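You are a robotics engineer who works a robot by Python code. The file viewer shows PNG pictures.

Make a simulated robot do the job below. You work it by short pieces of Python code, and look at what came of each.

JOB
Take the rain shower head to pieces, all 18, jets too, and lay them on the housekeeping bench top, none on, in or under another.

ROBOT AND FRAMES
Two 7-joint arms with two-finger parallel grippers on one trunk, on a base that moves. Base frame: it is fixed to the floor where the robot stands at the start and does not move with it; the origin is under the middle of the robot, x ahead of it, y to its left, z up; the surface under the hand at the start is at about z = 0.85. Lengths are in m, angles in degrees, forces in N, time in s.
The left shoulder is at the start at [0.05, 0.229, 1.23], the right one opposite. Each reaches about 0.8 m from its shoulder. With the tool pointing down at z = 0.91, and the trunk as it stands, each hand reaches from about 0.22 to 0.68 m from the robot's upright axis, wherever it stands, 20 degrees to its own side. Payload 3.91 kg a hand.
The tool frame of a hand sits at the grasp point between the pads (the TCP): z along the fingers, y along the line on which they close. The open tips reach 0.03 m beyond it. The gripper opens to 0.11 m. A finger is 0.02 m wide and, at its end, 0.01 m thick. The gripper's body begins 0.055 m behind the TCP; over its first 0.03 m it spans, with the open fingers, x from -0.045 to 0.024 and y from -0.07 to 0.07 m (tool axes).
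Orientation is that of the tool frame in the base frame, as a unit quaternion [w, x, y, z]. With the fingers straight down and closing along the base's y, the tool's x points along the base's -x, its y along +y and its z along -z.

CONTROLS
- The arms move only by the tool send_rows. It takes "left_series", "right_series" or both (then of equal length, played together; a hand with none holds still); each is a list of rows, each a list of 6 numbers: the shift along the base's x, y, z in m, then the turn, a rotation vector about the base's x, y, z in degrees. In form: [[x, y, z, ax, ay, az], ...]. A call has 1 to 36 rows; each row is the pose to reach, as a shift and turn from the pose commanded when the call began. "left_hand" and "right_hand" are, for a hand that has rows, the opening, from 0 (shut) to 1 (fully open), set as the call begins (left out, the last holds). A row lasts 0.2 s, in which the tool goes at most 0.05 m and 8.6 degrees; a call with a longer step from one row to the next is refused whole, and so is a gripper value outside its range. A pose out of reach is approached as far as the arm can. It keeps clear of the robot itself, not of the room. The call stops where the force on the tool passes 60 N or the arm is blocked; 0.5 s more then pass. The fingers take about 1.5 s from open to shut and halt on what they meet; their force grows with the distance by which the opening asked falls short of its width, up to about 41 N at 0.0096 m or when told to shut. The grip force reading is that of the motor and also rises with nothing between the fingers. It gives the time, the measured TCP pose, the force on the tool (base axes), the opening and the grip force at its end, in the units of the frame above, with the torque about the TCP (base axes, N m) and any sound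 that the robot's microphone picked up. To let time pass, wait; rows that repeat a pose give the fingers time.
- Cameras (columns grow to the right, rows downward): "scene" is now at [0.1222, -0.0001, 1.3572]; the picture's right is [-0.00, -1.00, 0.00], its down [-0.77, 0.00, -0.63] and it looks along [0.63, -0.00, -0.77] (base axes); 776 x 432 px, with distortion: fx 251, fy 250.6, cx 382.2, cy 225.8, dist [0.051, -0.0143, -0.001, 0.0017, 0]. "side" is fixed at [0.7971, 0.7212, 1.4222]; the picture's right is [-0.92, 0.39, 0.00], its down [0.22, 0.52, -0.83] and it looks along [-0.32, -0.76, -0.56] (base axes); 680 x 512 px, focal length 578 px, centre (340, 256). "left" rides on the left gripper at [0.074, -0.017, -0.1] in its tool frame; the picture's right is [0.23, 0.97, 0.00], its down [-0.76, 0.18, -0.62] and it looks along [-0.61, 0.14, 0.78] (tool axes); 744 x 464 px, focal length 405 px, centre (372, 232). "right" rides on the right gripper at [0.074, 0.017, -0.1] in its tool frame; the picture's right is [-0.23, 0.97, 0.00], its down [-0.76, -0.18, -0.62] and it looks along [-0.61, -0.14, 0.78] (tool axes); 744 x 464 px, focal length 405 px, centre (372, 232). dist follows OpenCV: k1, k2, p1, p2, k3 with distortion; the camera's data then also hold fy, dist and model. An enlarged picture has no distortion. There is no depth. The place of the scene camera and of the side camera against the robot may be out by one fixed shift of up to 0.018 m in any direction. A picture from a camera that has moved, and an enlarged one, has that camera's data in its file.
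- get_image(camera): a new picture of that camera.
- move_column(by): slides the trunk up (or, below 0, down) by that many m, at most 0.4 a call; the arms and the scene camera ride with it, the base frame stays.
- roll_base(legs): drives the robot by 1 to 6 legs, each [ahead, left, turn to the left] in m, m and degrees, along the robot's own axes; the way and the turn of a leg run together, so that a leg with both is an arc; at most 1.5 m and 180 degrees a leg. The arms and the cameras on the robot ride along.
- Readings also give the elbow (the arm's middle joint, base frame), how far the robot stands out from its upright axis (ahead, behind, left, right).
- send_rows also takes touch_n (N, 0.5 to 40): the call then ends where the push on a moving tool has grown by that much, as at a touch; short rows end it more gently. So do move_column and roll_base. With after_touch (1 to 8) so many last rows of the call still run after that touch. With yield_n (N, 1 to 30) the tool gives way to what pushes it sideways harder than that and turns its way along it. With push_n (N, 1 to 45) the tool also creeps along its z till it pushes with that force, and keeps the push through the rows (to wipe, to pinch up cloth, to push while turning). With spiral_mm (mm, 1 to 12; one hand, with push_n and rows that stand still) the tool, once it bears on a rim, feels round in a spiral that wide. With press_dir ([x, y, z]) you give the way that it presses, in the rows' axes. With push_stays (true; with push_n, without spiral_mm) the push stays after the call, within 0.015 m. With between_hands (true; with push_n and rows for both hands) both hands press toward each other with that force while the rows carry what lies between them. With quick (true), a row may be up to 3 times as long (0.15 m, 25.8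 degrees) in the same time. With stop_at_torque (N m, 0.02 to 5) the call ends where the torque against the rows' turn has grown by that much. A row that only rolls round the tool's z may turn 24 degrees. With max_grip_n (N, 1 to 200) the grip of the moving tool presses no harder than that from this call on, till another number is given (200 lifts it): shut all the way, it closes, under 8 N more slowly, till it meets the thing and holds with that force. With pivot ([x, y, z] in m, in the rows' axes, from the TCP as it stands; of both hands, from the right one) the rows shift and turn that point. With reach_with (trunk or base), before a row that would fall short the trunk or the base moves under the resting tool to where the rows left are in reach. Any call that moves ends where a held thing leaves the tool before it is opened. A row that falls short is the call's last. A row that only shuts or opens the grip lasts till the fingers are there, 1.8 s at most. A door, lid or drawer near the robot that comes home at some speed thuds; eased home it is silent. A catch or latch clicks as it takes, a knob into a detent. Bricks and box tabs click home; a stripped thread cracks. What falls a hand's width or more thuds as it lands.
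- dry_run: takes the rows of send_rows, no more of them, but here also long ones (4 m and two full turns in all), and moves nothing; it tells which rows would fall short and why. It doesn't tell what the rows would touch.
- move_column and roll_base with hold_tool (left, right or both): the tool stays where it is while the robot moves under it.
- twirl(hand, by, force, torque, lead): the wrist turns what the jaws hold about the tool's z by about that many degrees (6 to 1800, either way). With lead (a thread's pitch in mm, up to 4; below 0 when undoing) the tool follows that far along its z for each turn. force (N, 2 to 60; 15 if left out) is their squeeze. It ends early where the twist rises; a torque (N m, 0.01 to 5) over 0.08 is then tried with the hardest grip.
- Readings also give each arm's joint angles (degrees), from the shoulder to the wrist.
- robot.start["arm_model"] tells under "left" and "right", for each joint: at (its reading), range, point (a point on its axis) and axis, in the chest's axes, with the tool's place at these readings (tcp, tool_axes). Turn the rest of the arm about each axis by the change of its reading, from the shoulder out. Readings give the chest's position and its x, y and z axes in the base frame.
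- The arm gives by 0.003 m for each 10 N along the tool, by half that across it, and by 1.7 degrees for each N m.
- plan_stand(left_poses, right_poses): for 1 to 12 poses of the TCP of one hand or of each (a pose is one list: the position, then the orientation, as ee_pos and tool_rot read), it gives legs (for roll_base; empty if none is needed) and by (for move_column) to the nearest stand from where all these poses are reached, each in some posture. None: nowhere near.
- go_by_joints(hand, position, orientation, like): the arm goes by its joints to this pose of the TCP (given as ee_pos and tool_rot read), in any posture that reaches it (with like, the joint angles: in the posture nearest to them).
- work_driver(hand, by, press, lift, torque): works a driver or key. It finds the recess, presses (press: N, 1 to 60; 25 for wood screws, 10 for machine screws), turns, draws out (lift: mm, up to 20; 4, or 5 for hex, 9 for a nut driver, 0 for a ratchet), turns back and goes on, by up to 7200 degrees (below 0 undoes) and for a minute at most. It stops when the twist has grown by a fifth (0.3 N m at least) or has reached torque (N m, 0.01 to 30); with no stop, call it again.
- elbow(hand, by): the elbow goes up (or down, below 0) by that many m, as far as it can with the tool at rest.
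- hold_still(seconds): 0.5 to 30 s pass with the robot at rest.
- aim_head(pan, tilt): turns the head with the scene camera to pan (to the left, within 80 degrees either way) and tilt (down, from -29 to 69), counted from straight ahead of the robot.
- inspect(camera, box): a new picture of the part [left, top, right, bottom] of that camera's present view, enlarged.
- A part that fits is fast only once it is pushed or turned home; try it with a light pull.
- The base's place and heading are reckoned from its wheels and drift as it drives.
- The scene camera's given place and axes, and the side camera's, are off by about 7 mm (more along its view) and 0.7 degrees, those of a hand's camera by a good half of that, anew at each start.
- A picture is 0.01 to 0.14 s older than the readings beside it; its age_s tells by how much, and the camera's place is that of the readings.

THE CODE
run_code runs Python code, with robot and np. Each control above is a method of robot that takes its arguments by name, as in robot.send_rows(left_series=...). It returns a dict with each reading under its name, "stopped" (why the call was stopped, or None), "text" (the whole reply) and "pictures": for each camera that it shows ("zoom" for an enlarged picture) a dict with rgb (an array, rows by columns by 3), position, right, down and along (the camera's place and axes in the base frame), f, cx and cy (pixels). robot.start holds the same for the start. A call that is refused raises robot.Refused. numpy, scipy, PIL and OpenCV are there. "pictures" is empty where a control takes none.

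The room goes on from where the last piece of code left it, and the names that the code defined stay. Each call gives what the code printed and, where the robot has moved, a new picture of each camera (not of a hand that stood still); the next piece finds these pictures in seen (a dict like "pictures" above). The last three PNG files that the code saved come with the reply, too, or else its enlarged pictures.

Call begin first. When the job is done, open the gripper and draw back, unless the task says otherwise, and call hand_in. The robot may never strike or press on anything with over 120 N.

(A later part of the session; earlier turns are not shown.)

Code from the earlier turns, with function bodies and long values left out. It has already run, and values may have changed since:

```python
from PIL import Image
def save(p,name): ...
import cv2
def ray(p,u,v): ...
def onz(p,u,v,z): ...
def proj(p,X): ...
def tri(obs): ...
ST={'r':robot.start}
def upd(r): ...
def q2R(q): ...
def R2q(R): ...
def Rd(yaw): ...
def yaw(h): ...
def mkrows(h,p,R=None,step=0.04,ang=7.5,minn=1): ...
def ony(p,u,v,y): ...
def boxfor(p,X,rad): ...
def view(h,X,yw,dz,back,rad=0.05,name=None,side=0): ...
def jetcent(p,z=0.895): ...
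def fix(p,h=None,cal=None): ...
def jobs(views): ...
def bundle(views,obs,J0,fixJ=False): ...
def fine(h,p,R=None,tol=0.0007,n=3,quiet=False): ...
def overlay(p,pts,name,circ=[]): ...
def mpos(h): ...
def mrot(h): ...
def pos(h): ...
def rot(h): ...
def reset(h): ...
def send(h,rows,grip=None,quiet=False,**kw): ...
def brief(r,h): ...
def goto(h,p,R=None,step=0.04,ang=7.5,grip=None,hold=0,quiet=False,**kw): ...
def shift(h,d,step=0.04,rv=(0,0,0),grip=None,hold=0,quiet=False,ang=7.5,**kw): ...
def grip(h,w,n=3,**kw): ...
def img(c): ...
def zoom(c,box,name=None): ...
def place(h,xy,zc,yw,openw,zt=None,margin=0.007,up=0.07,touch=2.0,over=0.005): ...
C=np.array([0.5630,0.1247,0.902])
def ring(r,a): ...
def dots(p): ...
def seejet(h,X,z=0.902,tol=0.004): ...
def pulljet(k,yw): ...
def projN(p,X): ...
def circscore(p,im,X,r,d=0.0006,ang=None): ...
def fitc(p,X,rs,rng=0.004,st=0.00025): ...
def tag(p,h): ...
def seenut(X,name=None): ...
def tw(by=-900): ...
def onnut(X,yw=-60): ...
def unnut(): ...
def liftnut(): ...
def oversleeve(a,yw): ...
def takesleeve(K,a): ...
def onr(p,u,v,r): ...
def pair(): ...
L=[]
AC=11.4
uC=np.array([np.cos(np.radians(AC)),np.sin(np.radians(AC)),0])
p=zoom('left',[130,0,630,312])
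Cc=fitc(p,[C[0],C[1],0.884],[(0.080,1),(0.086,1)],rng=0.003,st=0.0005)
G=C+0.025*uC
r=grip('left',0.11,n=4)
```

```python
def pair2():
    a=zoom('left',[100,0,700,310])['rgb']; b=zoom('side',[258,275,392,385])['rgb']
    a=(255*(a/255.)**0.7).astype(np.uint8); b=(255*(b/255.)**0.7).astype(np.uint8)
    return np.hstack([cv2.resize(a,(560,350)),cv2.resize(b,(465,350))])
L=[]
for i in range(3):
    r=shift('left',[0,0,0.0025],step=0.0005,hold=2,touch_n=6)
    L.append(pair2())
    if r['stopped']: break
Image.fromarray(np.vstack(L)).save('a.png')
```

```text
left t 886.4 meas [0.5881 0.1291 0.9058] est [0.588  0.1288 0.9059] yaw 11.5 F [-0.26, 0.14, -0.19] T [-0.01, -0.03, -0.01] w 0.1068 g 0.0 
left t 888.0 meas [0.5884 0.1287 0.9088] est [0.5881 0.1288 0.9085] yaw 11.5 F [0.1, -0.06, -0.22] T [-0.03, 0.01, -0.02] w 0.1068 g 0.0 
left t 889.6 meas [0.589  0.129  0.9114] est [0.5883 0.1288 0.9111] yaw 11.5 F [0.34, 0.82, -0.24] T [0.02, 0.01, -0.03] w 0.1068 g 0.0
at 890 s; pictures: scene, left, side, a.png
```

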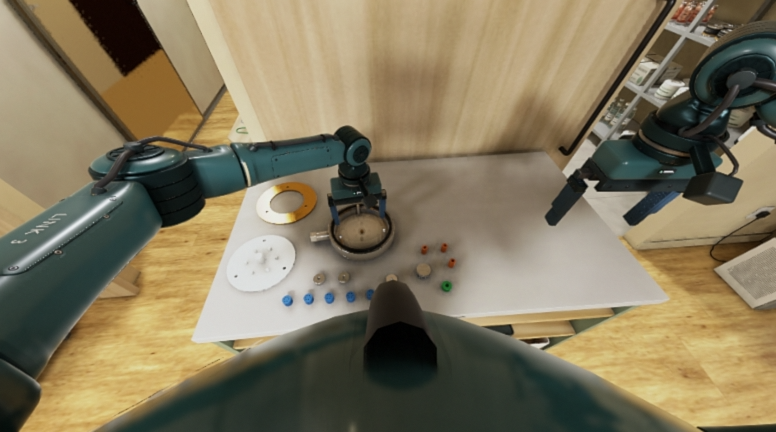

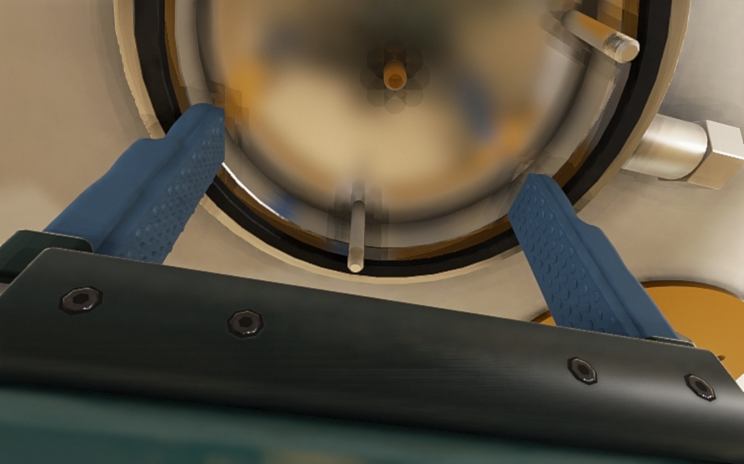

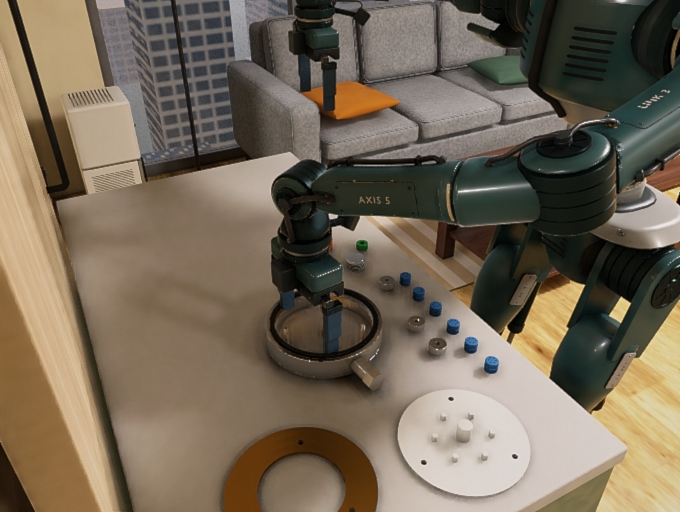

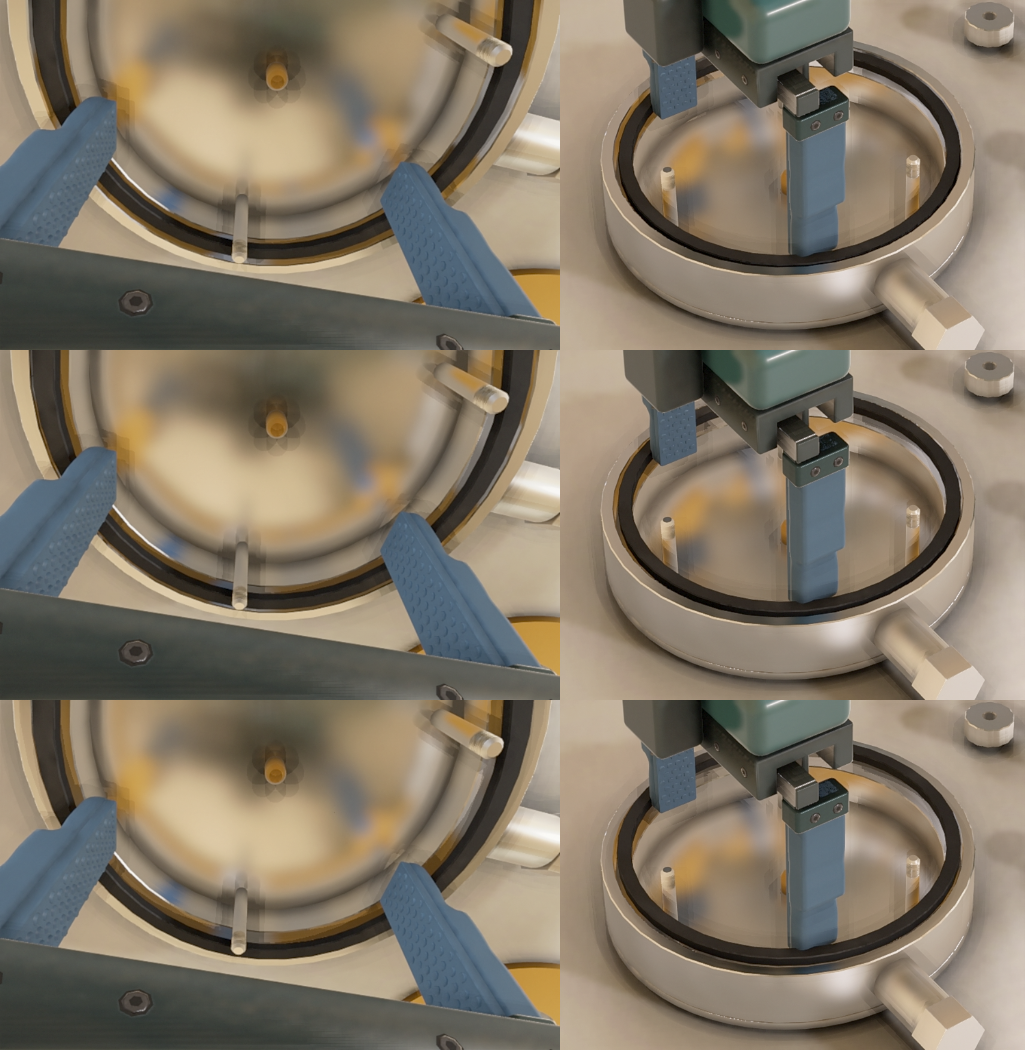

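```python
r=shift('left',[0,0,0.012],step=0.001,hold=1,touch_n=4)
if not r['stopped']: r=shift('left',[0,0,0.02],step=0.002,hold=1,touch_n=4)
Image.fromarray(pair2()).save('a.png')
sc=img('scene')
for uv in [(625,240),(700,262),(738,298),(776,290),(776,232)]: print(uv,onz(sc,*uv,0.0))
sd=img('side')
for uv in [(445,262),(520,315),(470,290)]: print('table foot',uv,onz(sd,*uv,0.0))
for uv in [(440,165),(530,235)]: print('table top',uv,onz(sd,*uv,0.42))
print(ST['r']['stands out'])
```

```text
left t 892.4 meas [0.5899 0.1286 0.9225] est [0.5886 0.1288 0.9229] yaw 11.5 F [-0.2, 0.3, -0.7] T [0.0, 0.0, -0.01] w 0.1068 g 0.0 
left t 894.8 meas [0.5883 0.1285 0.9432] est [0.5885 0.1287 0.943 ] yaw 11.5 F [-0.3, -0.3, 0.1] T [0.01, -0.06, -0.02] w 0.1069 g 0.1 
(625, 240) [ 1.1718 -1.5263  0.    ]
(700, 262) [ 1.0053 -1.8668  0.    ]
(738, 298) [ 0.774  -1.8961  0.    ]
(776, 290) [ 0.8192 -2.1547  0.    ]
(776, 232) [ 1.2335 -2.546   0.    ]
table foot (445, 262) [-0.4242 -0.9969  0.    ]
table foot (520, 315) [-0.4997 -0.5783  0.    ]
table foot (470, 290) [-0.412  -0.7858  0.    ]
table top (440, 165) [-0.4092 -1.0916  0.42  ]
table top (530, 235) [-0.402  -0.5151  0.42  ]
[0.589, 0.295, 0.352, 0.588]
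at 895 s; pictures: scene, left, side, a.png
```

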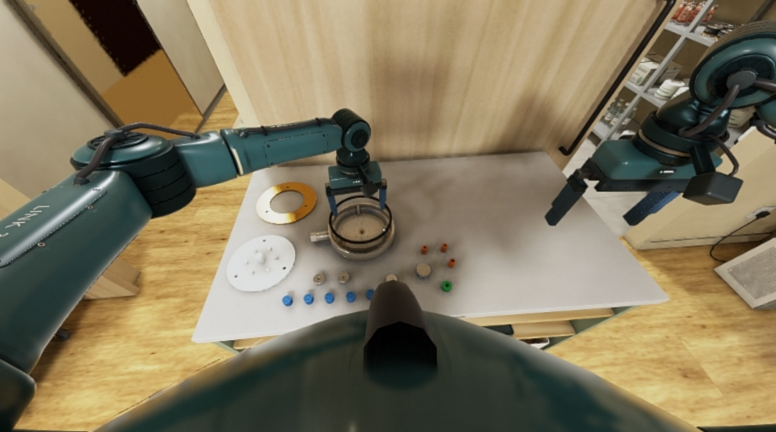

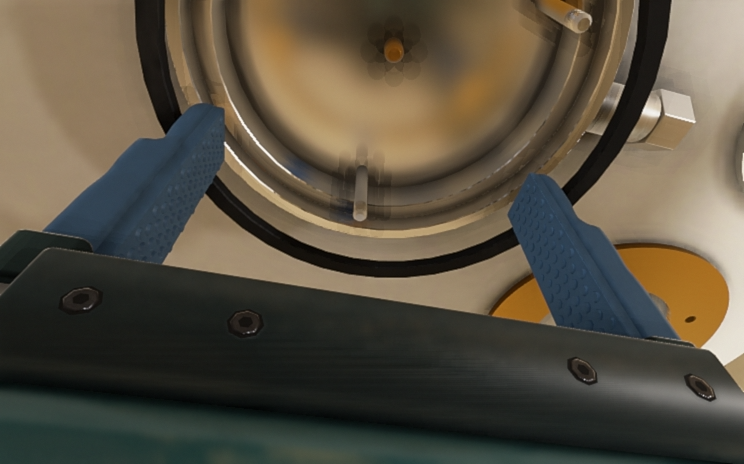

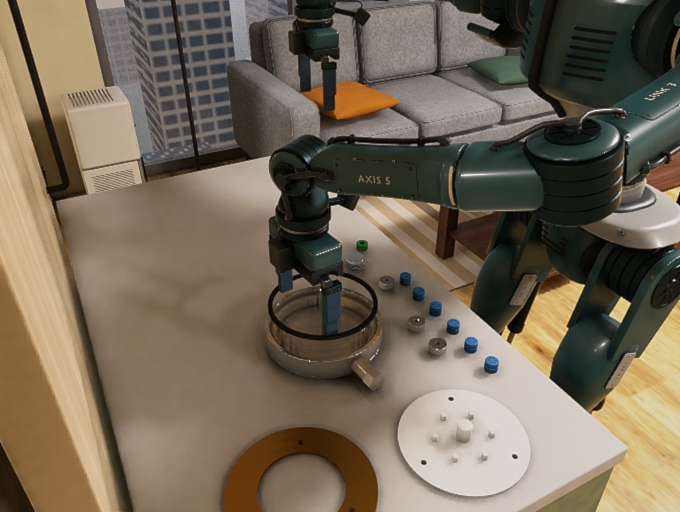

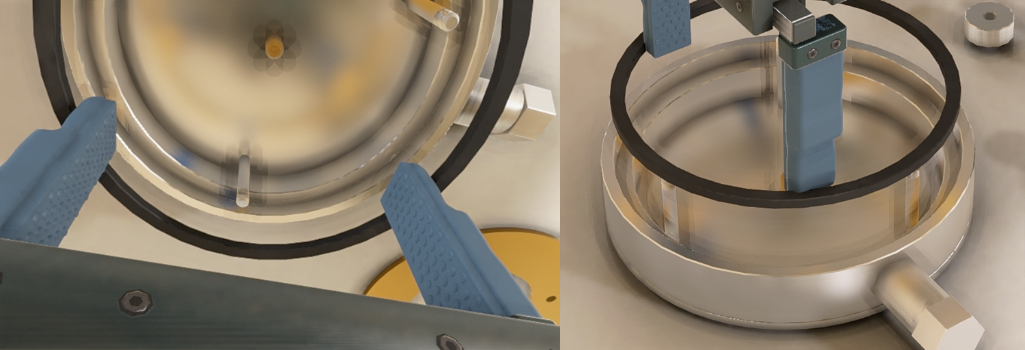

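```python
shift('left',[0,0,0.008],step=0.002,quiet=True)
r=upd(robot.roll_base(legs=[[0,-0.28,0]])); reset('left'); reset('right')
brief(r,'left'); print(r['robot x, y, heading'],r['stopped'],[l for l in r['text'].split('\n') if 'heard' in l])
print(robot.dry_run(left_series=mkrows('left',[0.635,-0.205,0.88]))['text'])
```

```text
left t 898.8 meas [ 0.5878 -0.1533  0.9501] est [ 0.5878 -0.1533  0.9501] yaw 11.0 F [0.2, -0.4, -0.5] T [0.01, 0.01, -0.05] w 0.1069 g 0.2 
[0.0474, -0.2126, -0.4] None []
every row is in reach
at 899 s; pictures: scene, right, left, side
```

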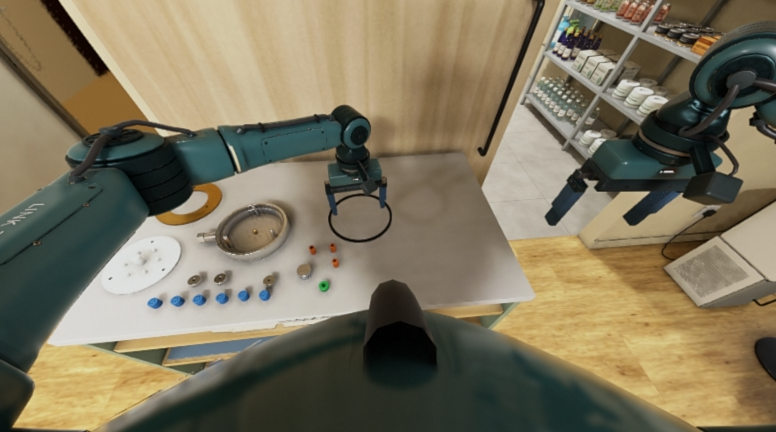

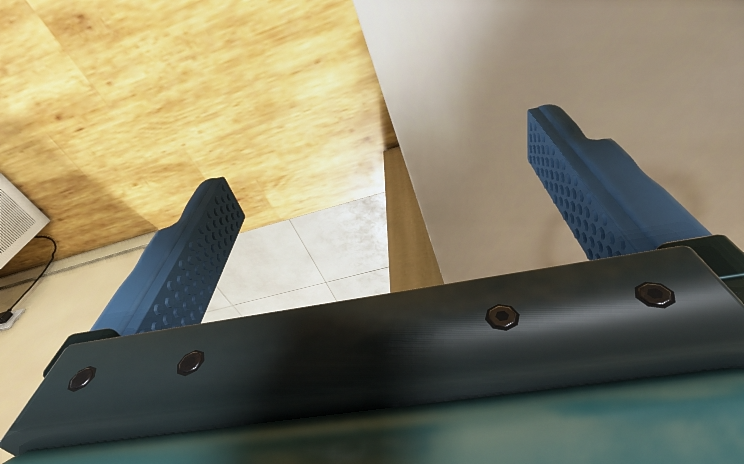

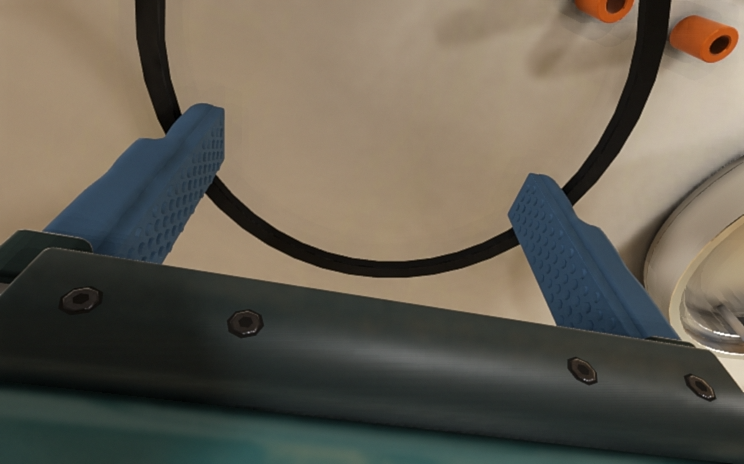

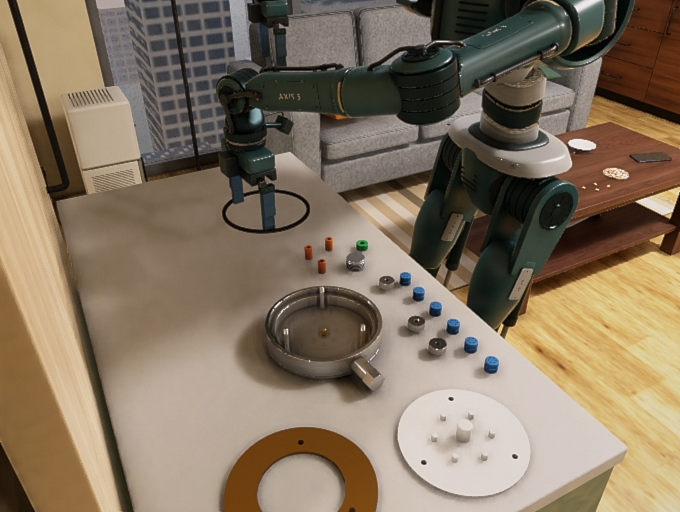

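```python
goto('left',[0.635,-0.205,0.95],step=0.008,quiet=True)
goto('left',[0.635,-0.205,0.888],step=0.006,hold=1)
r=shift('left',[0,0,-0.012],step=0.0007,touch_n=2.0)
if r['stopped']:
    grip('left',0.088,n=4)
    shift('left',[0,0,0.02],step=0.004,quiet=True)
    goto('left',[0.55,-0.205,1.0],hold=2)
    zoom('left',[130,0,630,312],'a.png')
    zoom('side',[170,190,400,330],'b.png')
```

```text
left t 903.5 meas [ 0.6341 -0.2037  0.8877] est [ 0.6347 -0.2046  0.8879] yaw 11.0 F [0.4, 0.6, 0.0] T [0.0, -0.02, 0.01] w 0.107 g 0.1 
left t 906.9 meas [ 0.6347 -0.2044  0.8797] est [ 0.6347 -0.2044  0.8797] yaw 11.0 F [-0.4, 0.7, 0.7] T [0.03, 0.02, 0.03] w 0.107 g 0.0 STOP stopped in row 14 (left hand): the force on the tool changed by as much as was asked; the 
left t 908.6 meas [ 0.6347 -0.2042  0.8797] est [ 0.6347 -0.2043  0.8797] yaw 11.0 F [-0.05, 0.16, 0.08] T [0.01, -0.01, -0.02] w 0.0881 g 0.1 
left t 911.5 meas [ 0.5479 -0.206   1.0002] est [ 0.5495 -0.2052  1.    ] yaw 11.1 F [-0.78, -0.06, 0.55] T [0.01, 0.0, -0.02] w 0.0881 g 0.1
at 912 s; pictures: scene, left, side, a.png, b.png
```

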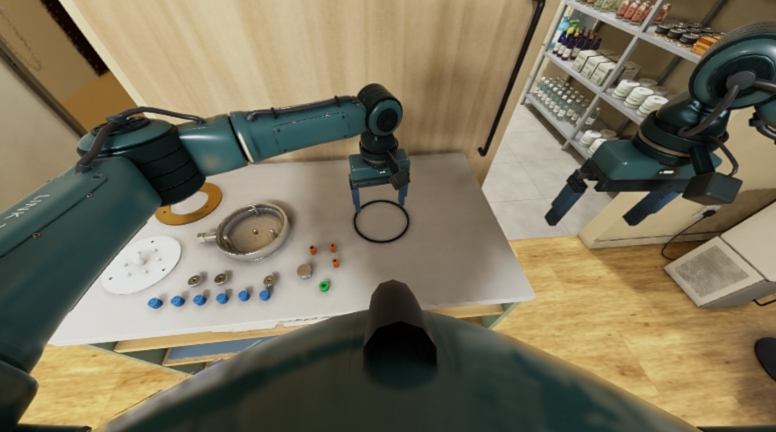

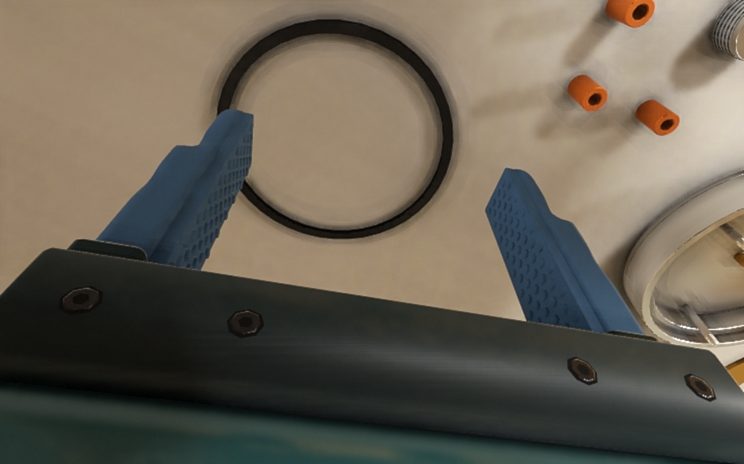

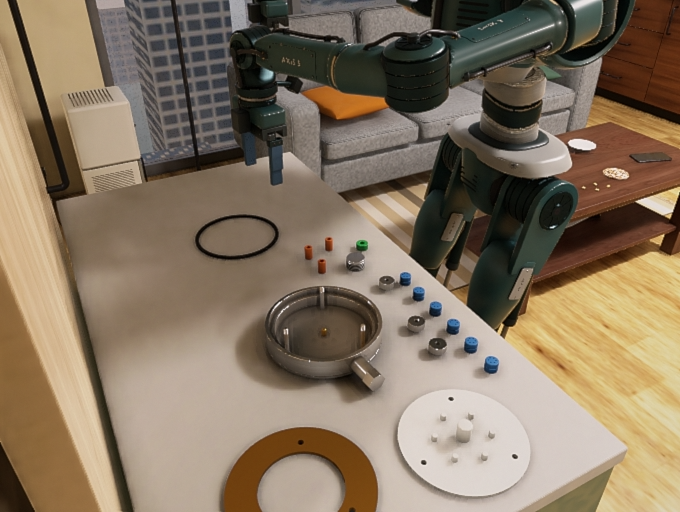

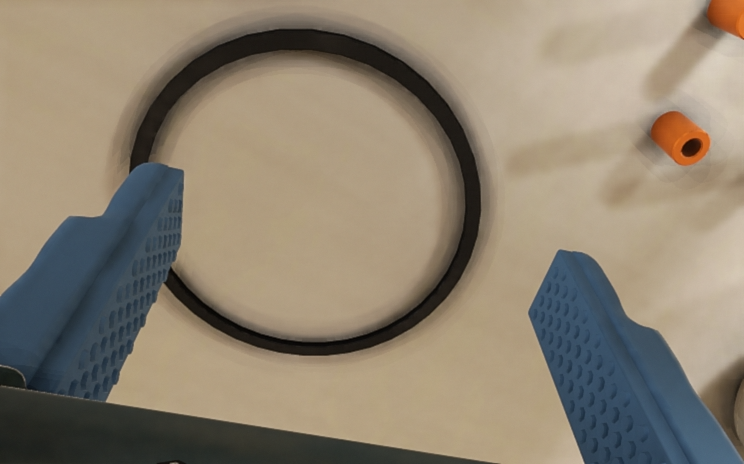

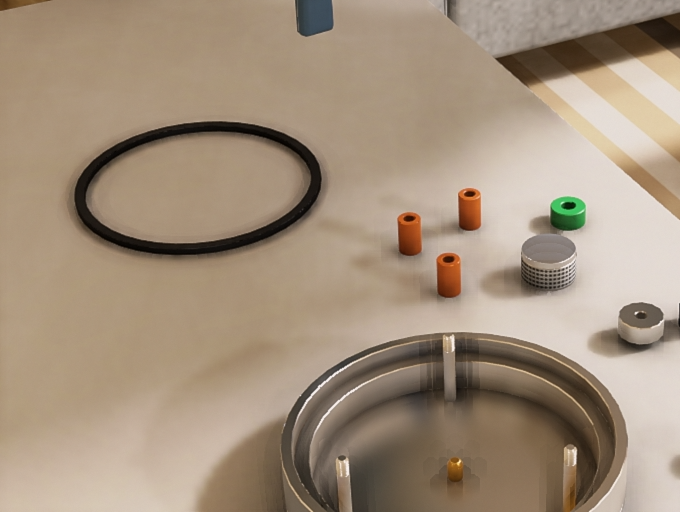

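```python
goto('left',[0.50,-0.12,1.03],Rd(0),grip=0.11,hold=1,quiet=True)
r=upd(robot.roll_base(legs=[[-0.015,0.24,0]])); reset('left'); reset('right'); print(r['robot x, y, heading'],r['stopped'])
goto('left',[0.515,0.124,0.975],Rd(0),hold=2)
p=zoom('left',[130,0,680,330],'a.png')
Cc=fitc(p,[C[0],C[1],0.884],[(0.080,1),(0.086,1)],rng=0.008,st=0.0005); print(Cc)
u,v=proj(p,[*Cc[:2],0.86])
pf=img('left'); u,v=proj(pf,[*Cc[:2],0.86])
zoom('left',[u-62,v-39,u+62,v+39],'b.png')
zoom('side',[258,270,402,400],'c.png')
```

```text
[0.0358, 0.027, -0.8] None
left t 916.3 meas [0.5151 0.1233 0.9733] est [0.5151 0.1237 0.9742] yaw 0.1 F [1.45, -0.34, -0.47] T [0.01, 0.0, 0.03] w 0.1101 g 0.1 
[0.5646 0.119  0.884 ]
at 916 s; pictures: scene, right, left, side, a.png, b.png, c.png
```

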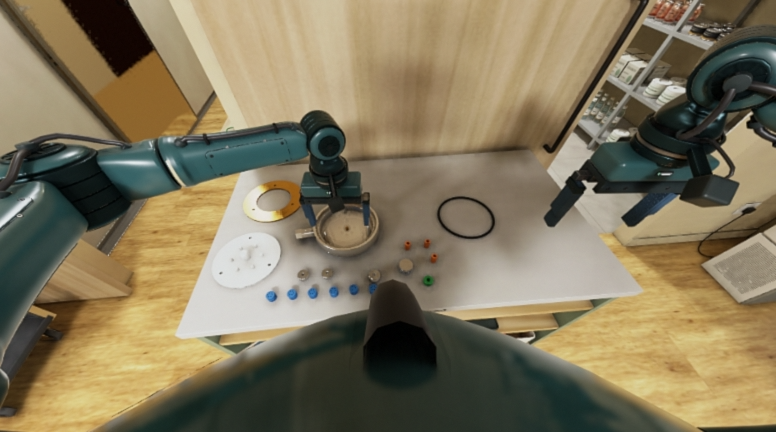

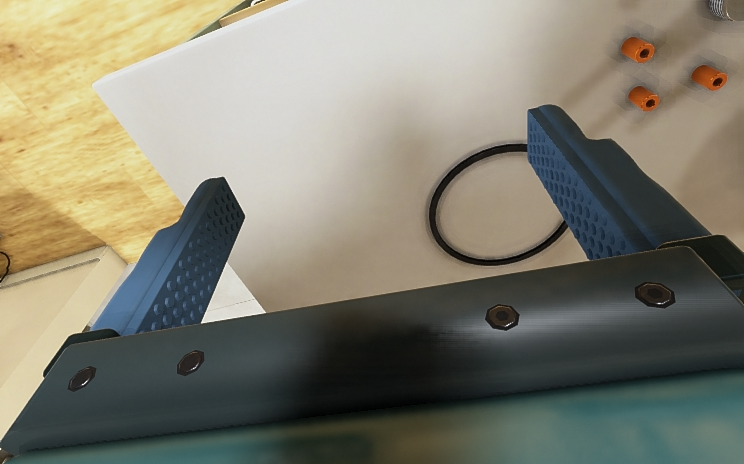

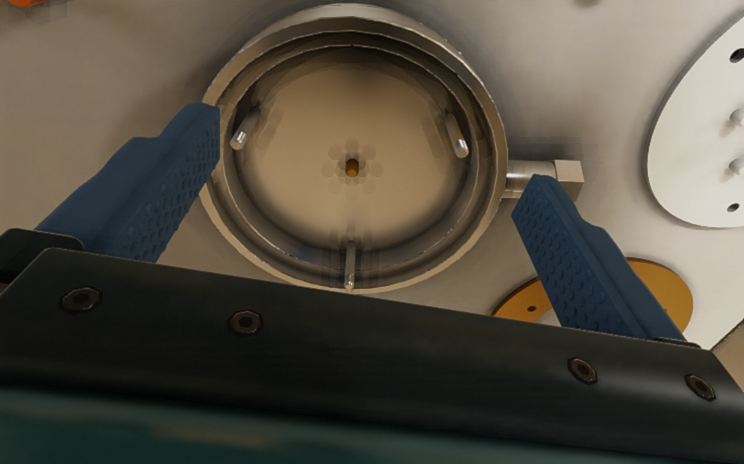

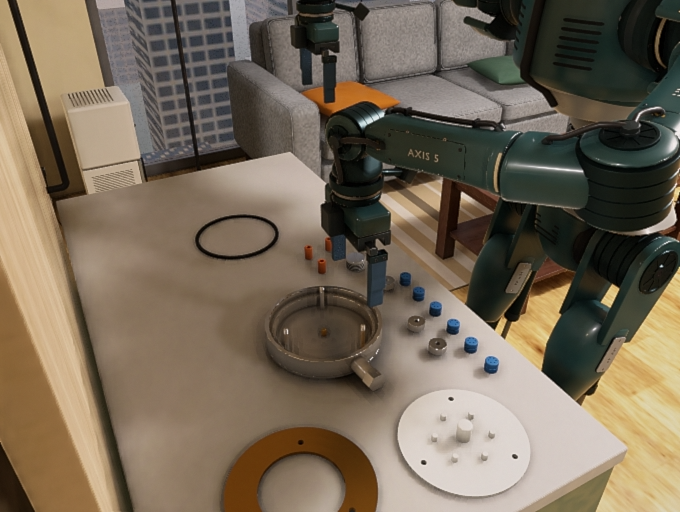

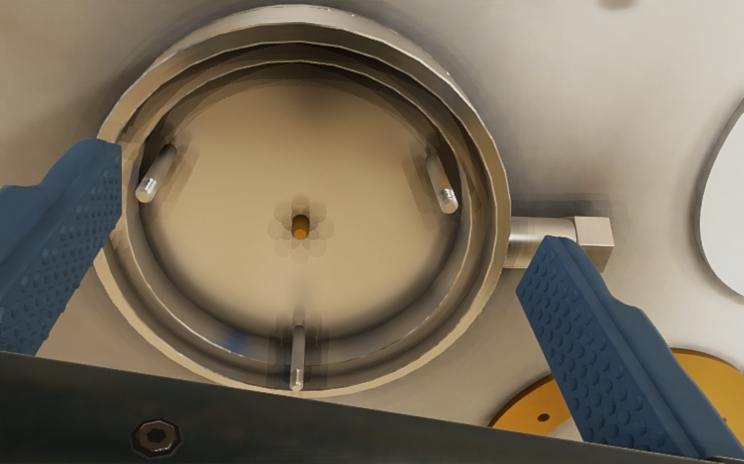

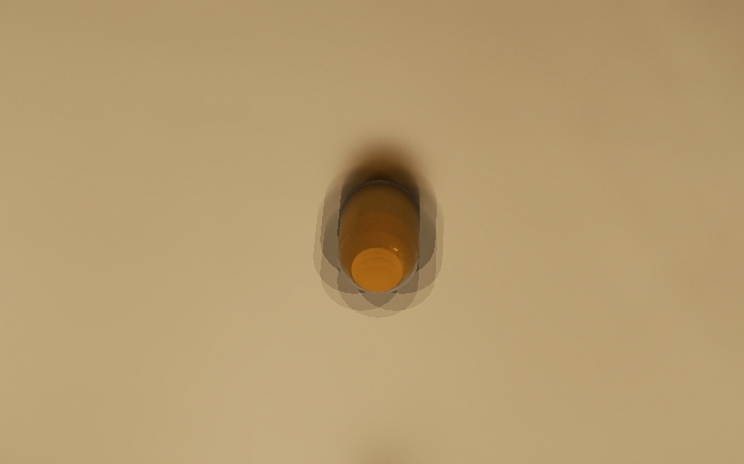

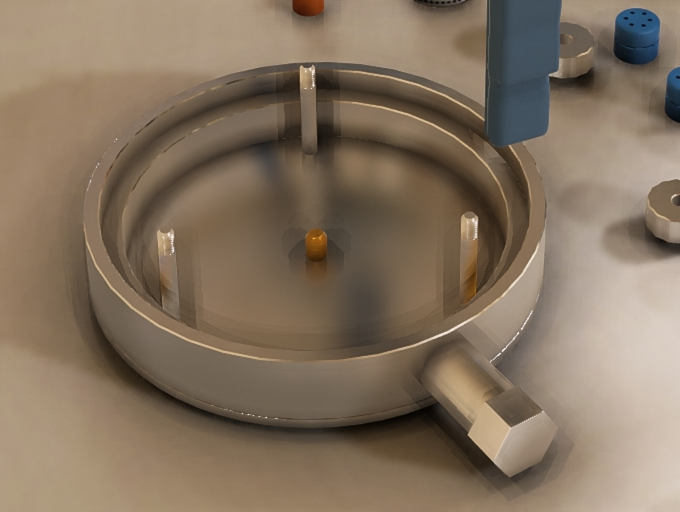

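```python
goto('left',[*Cc[:2],0.945],Rd(0),grip=0.018,hold=8,quiet=True)
goto('left',[*Cc[:2],0.905],Rd(0),step=0.008,hold=2,quiet=True)
p=zoom('left',[270,60,530,230]); K=fitc(p,[*Cc[:2],0.8655],[(0.0025,1)],rng=0.003); print(K)
overlay(p,[K],'a.png',[(K,0.0025)])
r=goto('left',[*Cc[:2],0.8885],Rd(0),step=0.002,touch_n=2.5,hold=1)
if not r['stopped']:
    r=grip('left',0.0,n=6,max_grip_n=10)
    for i in range(4):
        r=shift('left',[0,0,0.0008],step=0.0004,hold=2,touch_n=5)
        if r['stopped'] or r['left_mean force'][2]<-5: break
    zoom('left',[270,60,530,230],'b.png')
```

```text
[0.5644 0.1195 0.8655]
left t 922.4 meas [0.5659 0.1176 0.889 ] est [0.5649 0.1187 0.8886] yaw -0.0 F [0.0, -0.7, -0.9] T [-0.01, -0.02, 0.02] w 0.0183 g 0.0 
left t 924.6 meas [0.565  0.1202 0.8895] est [0.5649 0.119  0.8888] yaw 0.0 F [-0.51, 3.34, 0.7] T [0.12, -0.01, -0.03] w 0.0079 g 23.7 
left t 925.6 meas [0.565  0.1202 0.8895] est [0.5649 0.1193 0.8896] yaw 0.0 F [-0.75, 4.87, 0.09] T [0.09, 0.01, -0.05] w 0.0079 g 23.5 
left t 926.6 meas [0.565  0.1202 0.8895] est [0.5649 0.1194 0.8902] yaw 0.0 F [0.39, 3.95, -2.09] T [0.11, -0.05, -0.05] w 0.0079 g 23.8 
left t 927.6 meas [0.565  0.1203 0.8895] est [0.5649 0.1196 0.8907] yaw 0.1 F [0.96, 2.36, -4.59] T [0.08, -0.01, -0.02] w 0.0079 g 23.6 
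left t 928.6 meas [0.565  0.1203 0.8895] est [0.565  0.1198 0.8911] yaw 0.1 F [1.06, 2.78, -6.53] T [0.05, -0.02, 0.0] w 0.0079 g 23.4
at 929 s; pictures: scene, left, side, a.png, b.png
```

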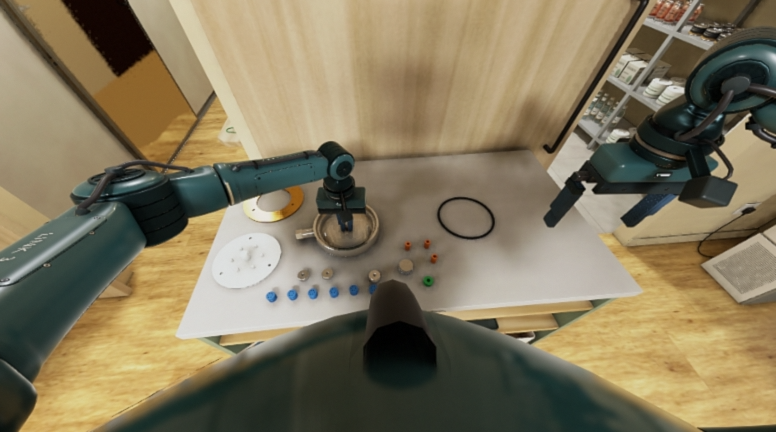

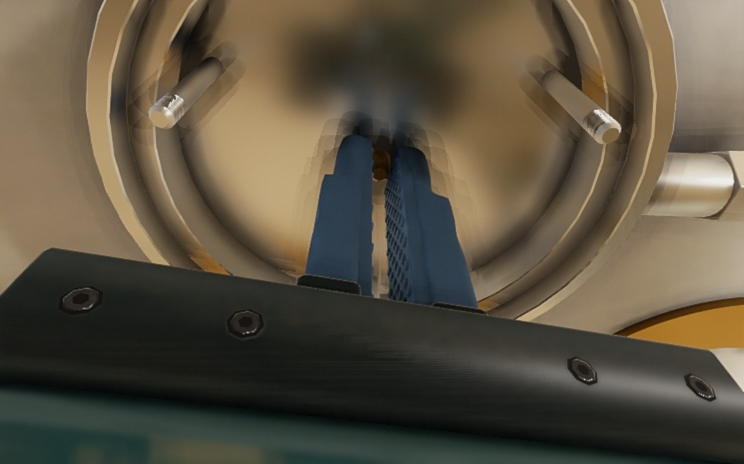

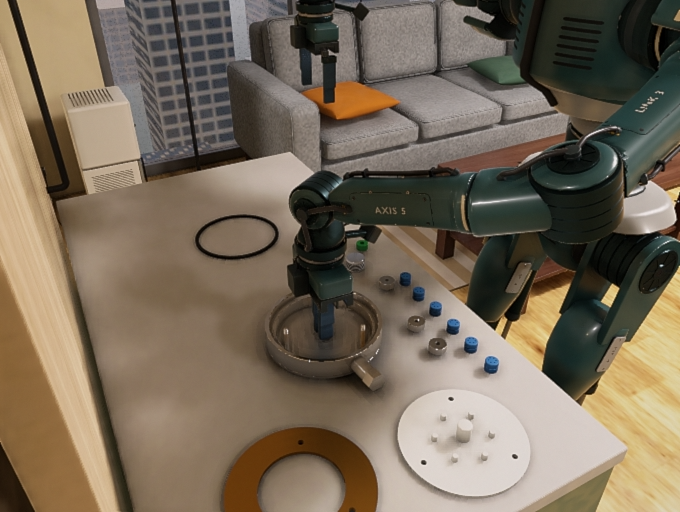

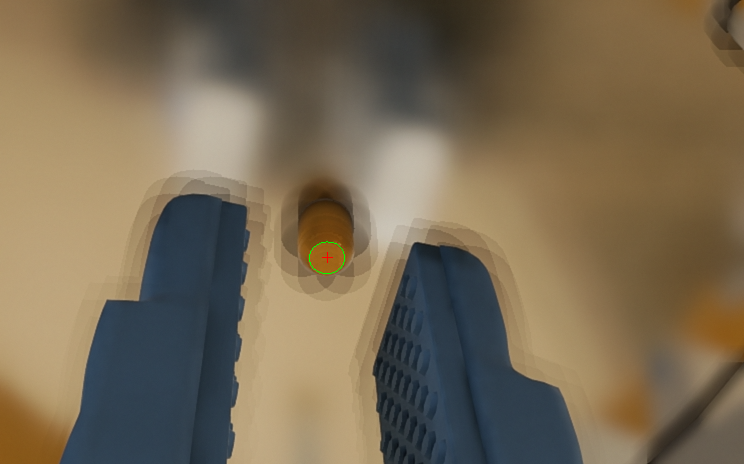

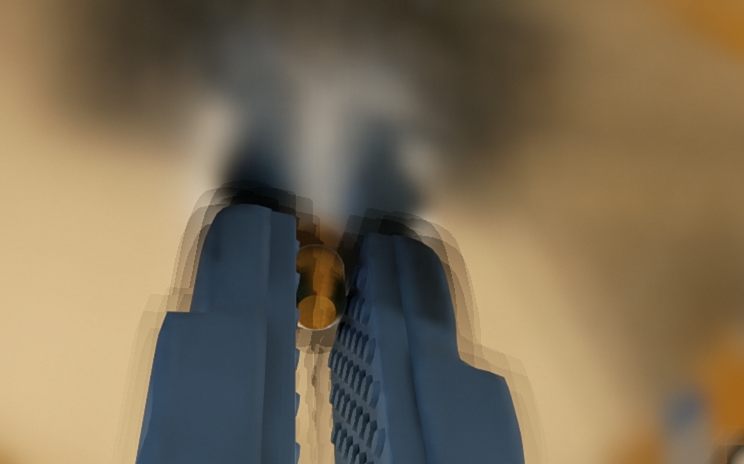

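```python
shift('left',[0,0,-0.0022],step=0.0008,hold=1)
grip('left',0.024,n=4)
shift('left',[0,0,0.02],step=0.005,quiet=True)
shift('left',[0,0,0.07],step=0.025,quiet=True)
goto('left',[0.37,0.30,1.14],Rd(0),grip=0.11,hold=2)
r=upd(robot.hold_still(seconds=6)); print([l for l in r['text'].split('\n') if 'heard' in l],r['left_width'],r['right_width'])
zoom('side',[180,195,560,512],'a.png')
zoom('scene',[190,165,520,320],'b.png')
zoom('side',[295,225,515,385],'c.png')
```

```text
left t 929.5 meas [0.565  0.1203 0.8895] est [0.565  0.1199 0.889 ] yaw 0.1 F [0.6, 3.1, -2.4] T [0.12, -0.02, -0.05] w 0.0079 g 22.9 
left t 931.1 meas [0.5649 0.12   0.8895] est [0.565  0.1199 0.8891] yaw 0.1 F [-0.09, 0.07, 0.09] T [0.0, 0.04, -0.02] w 0.0237 g 0.1 
left t 935.6 meas [0.3733 0.2997 1.1406] est [0.3707 0.2999 1.1401] yaw -0.0 F [-0.48, 0.62, 0.42] T [0.02, 0.0, -0.01] w 0.1094 g 0.1 
[] 0.1094 0.1101
at 942 s; pictures: scene, left, side, a.png, b.png, c.png
```

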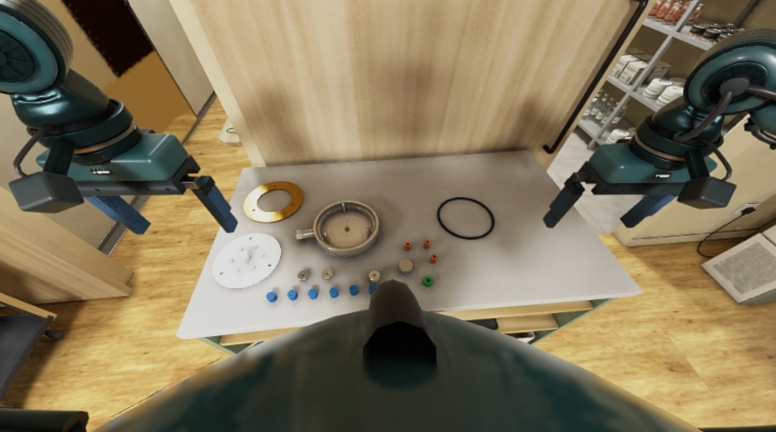

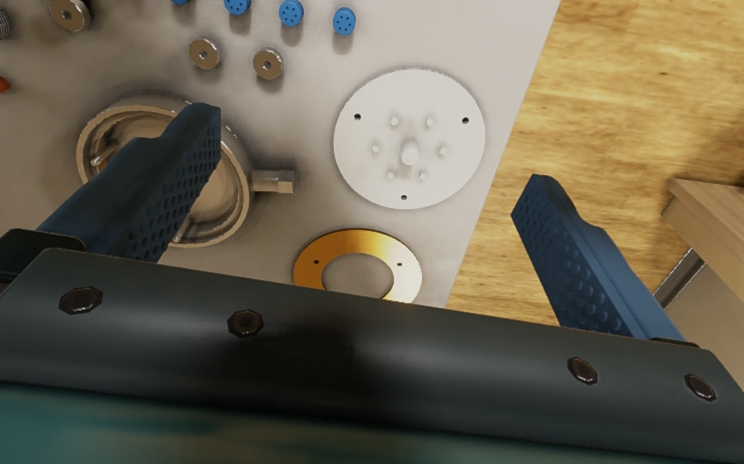

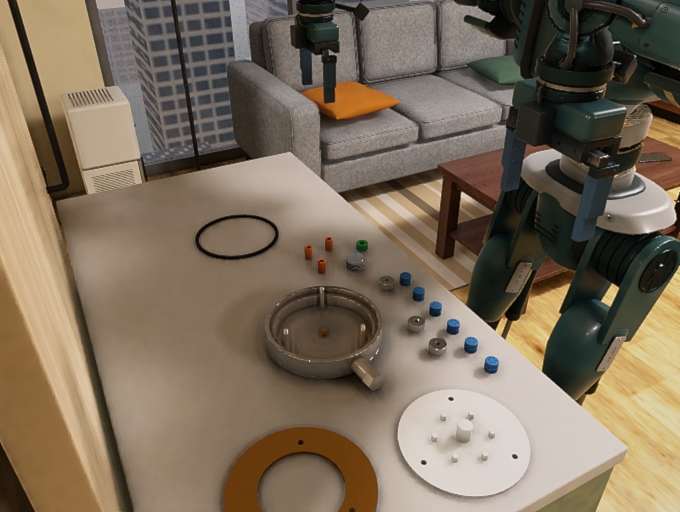

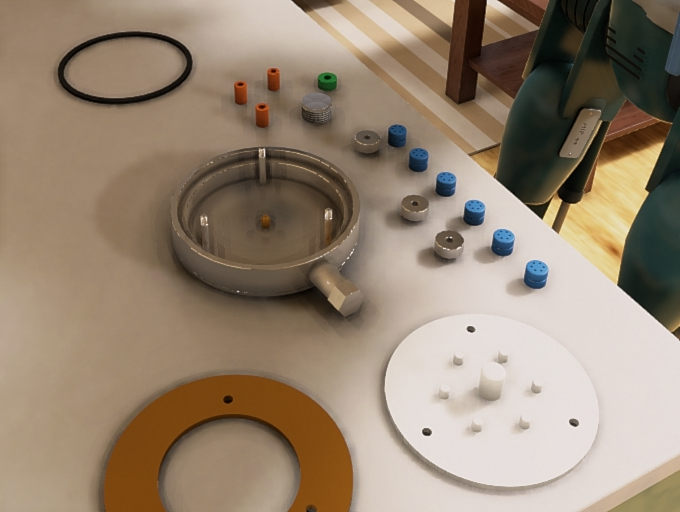

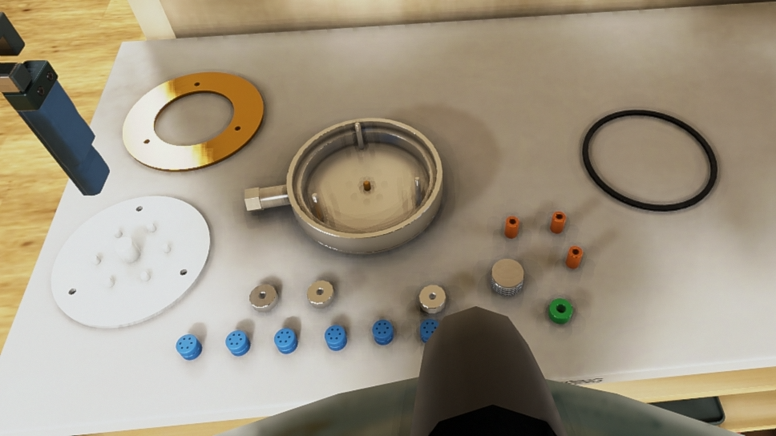

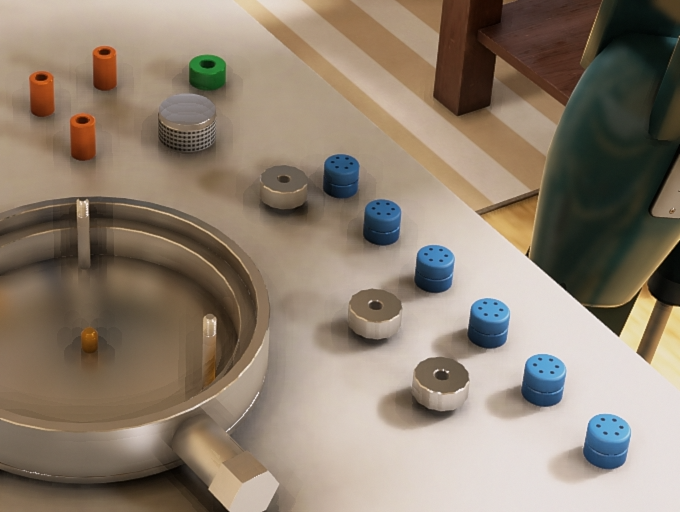

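Request:
hand_in()

```text
Handed in.
```

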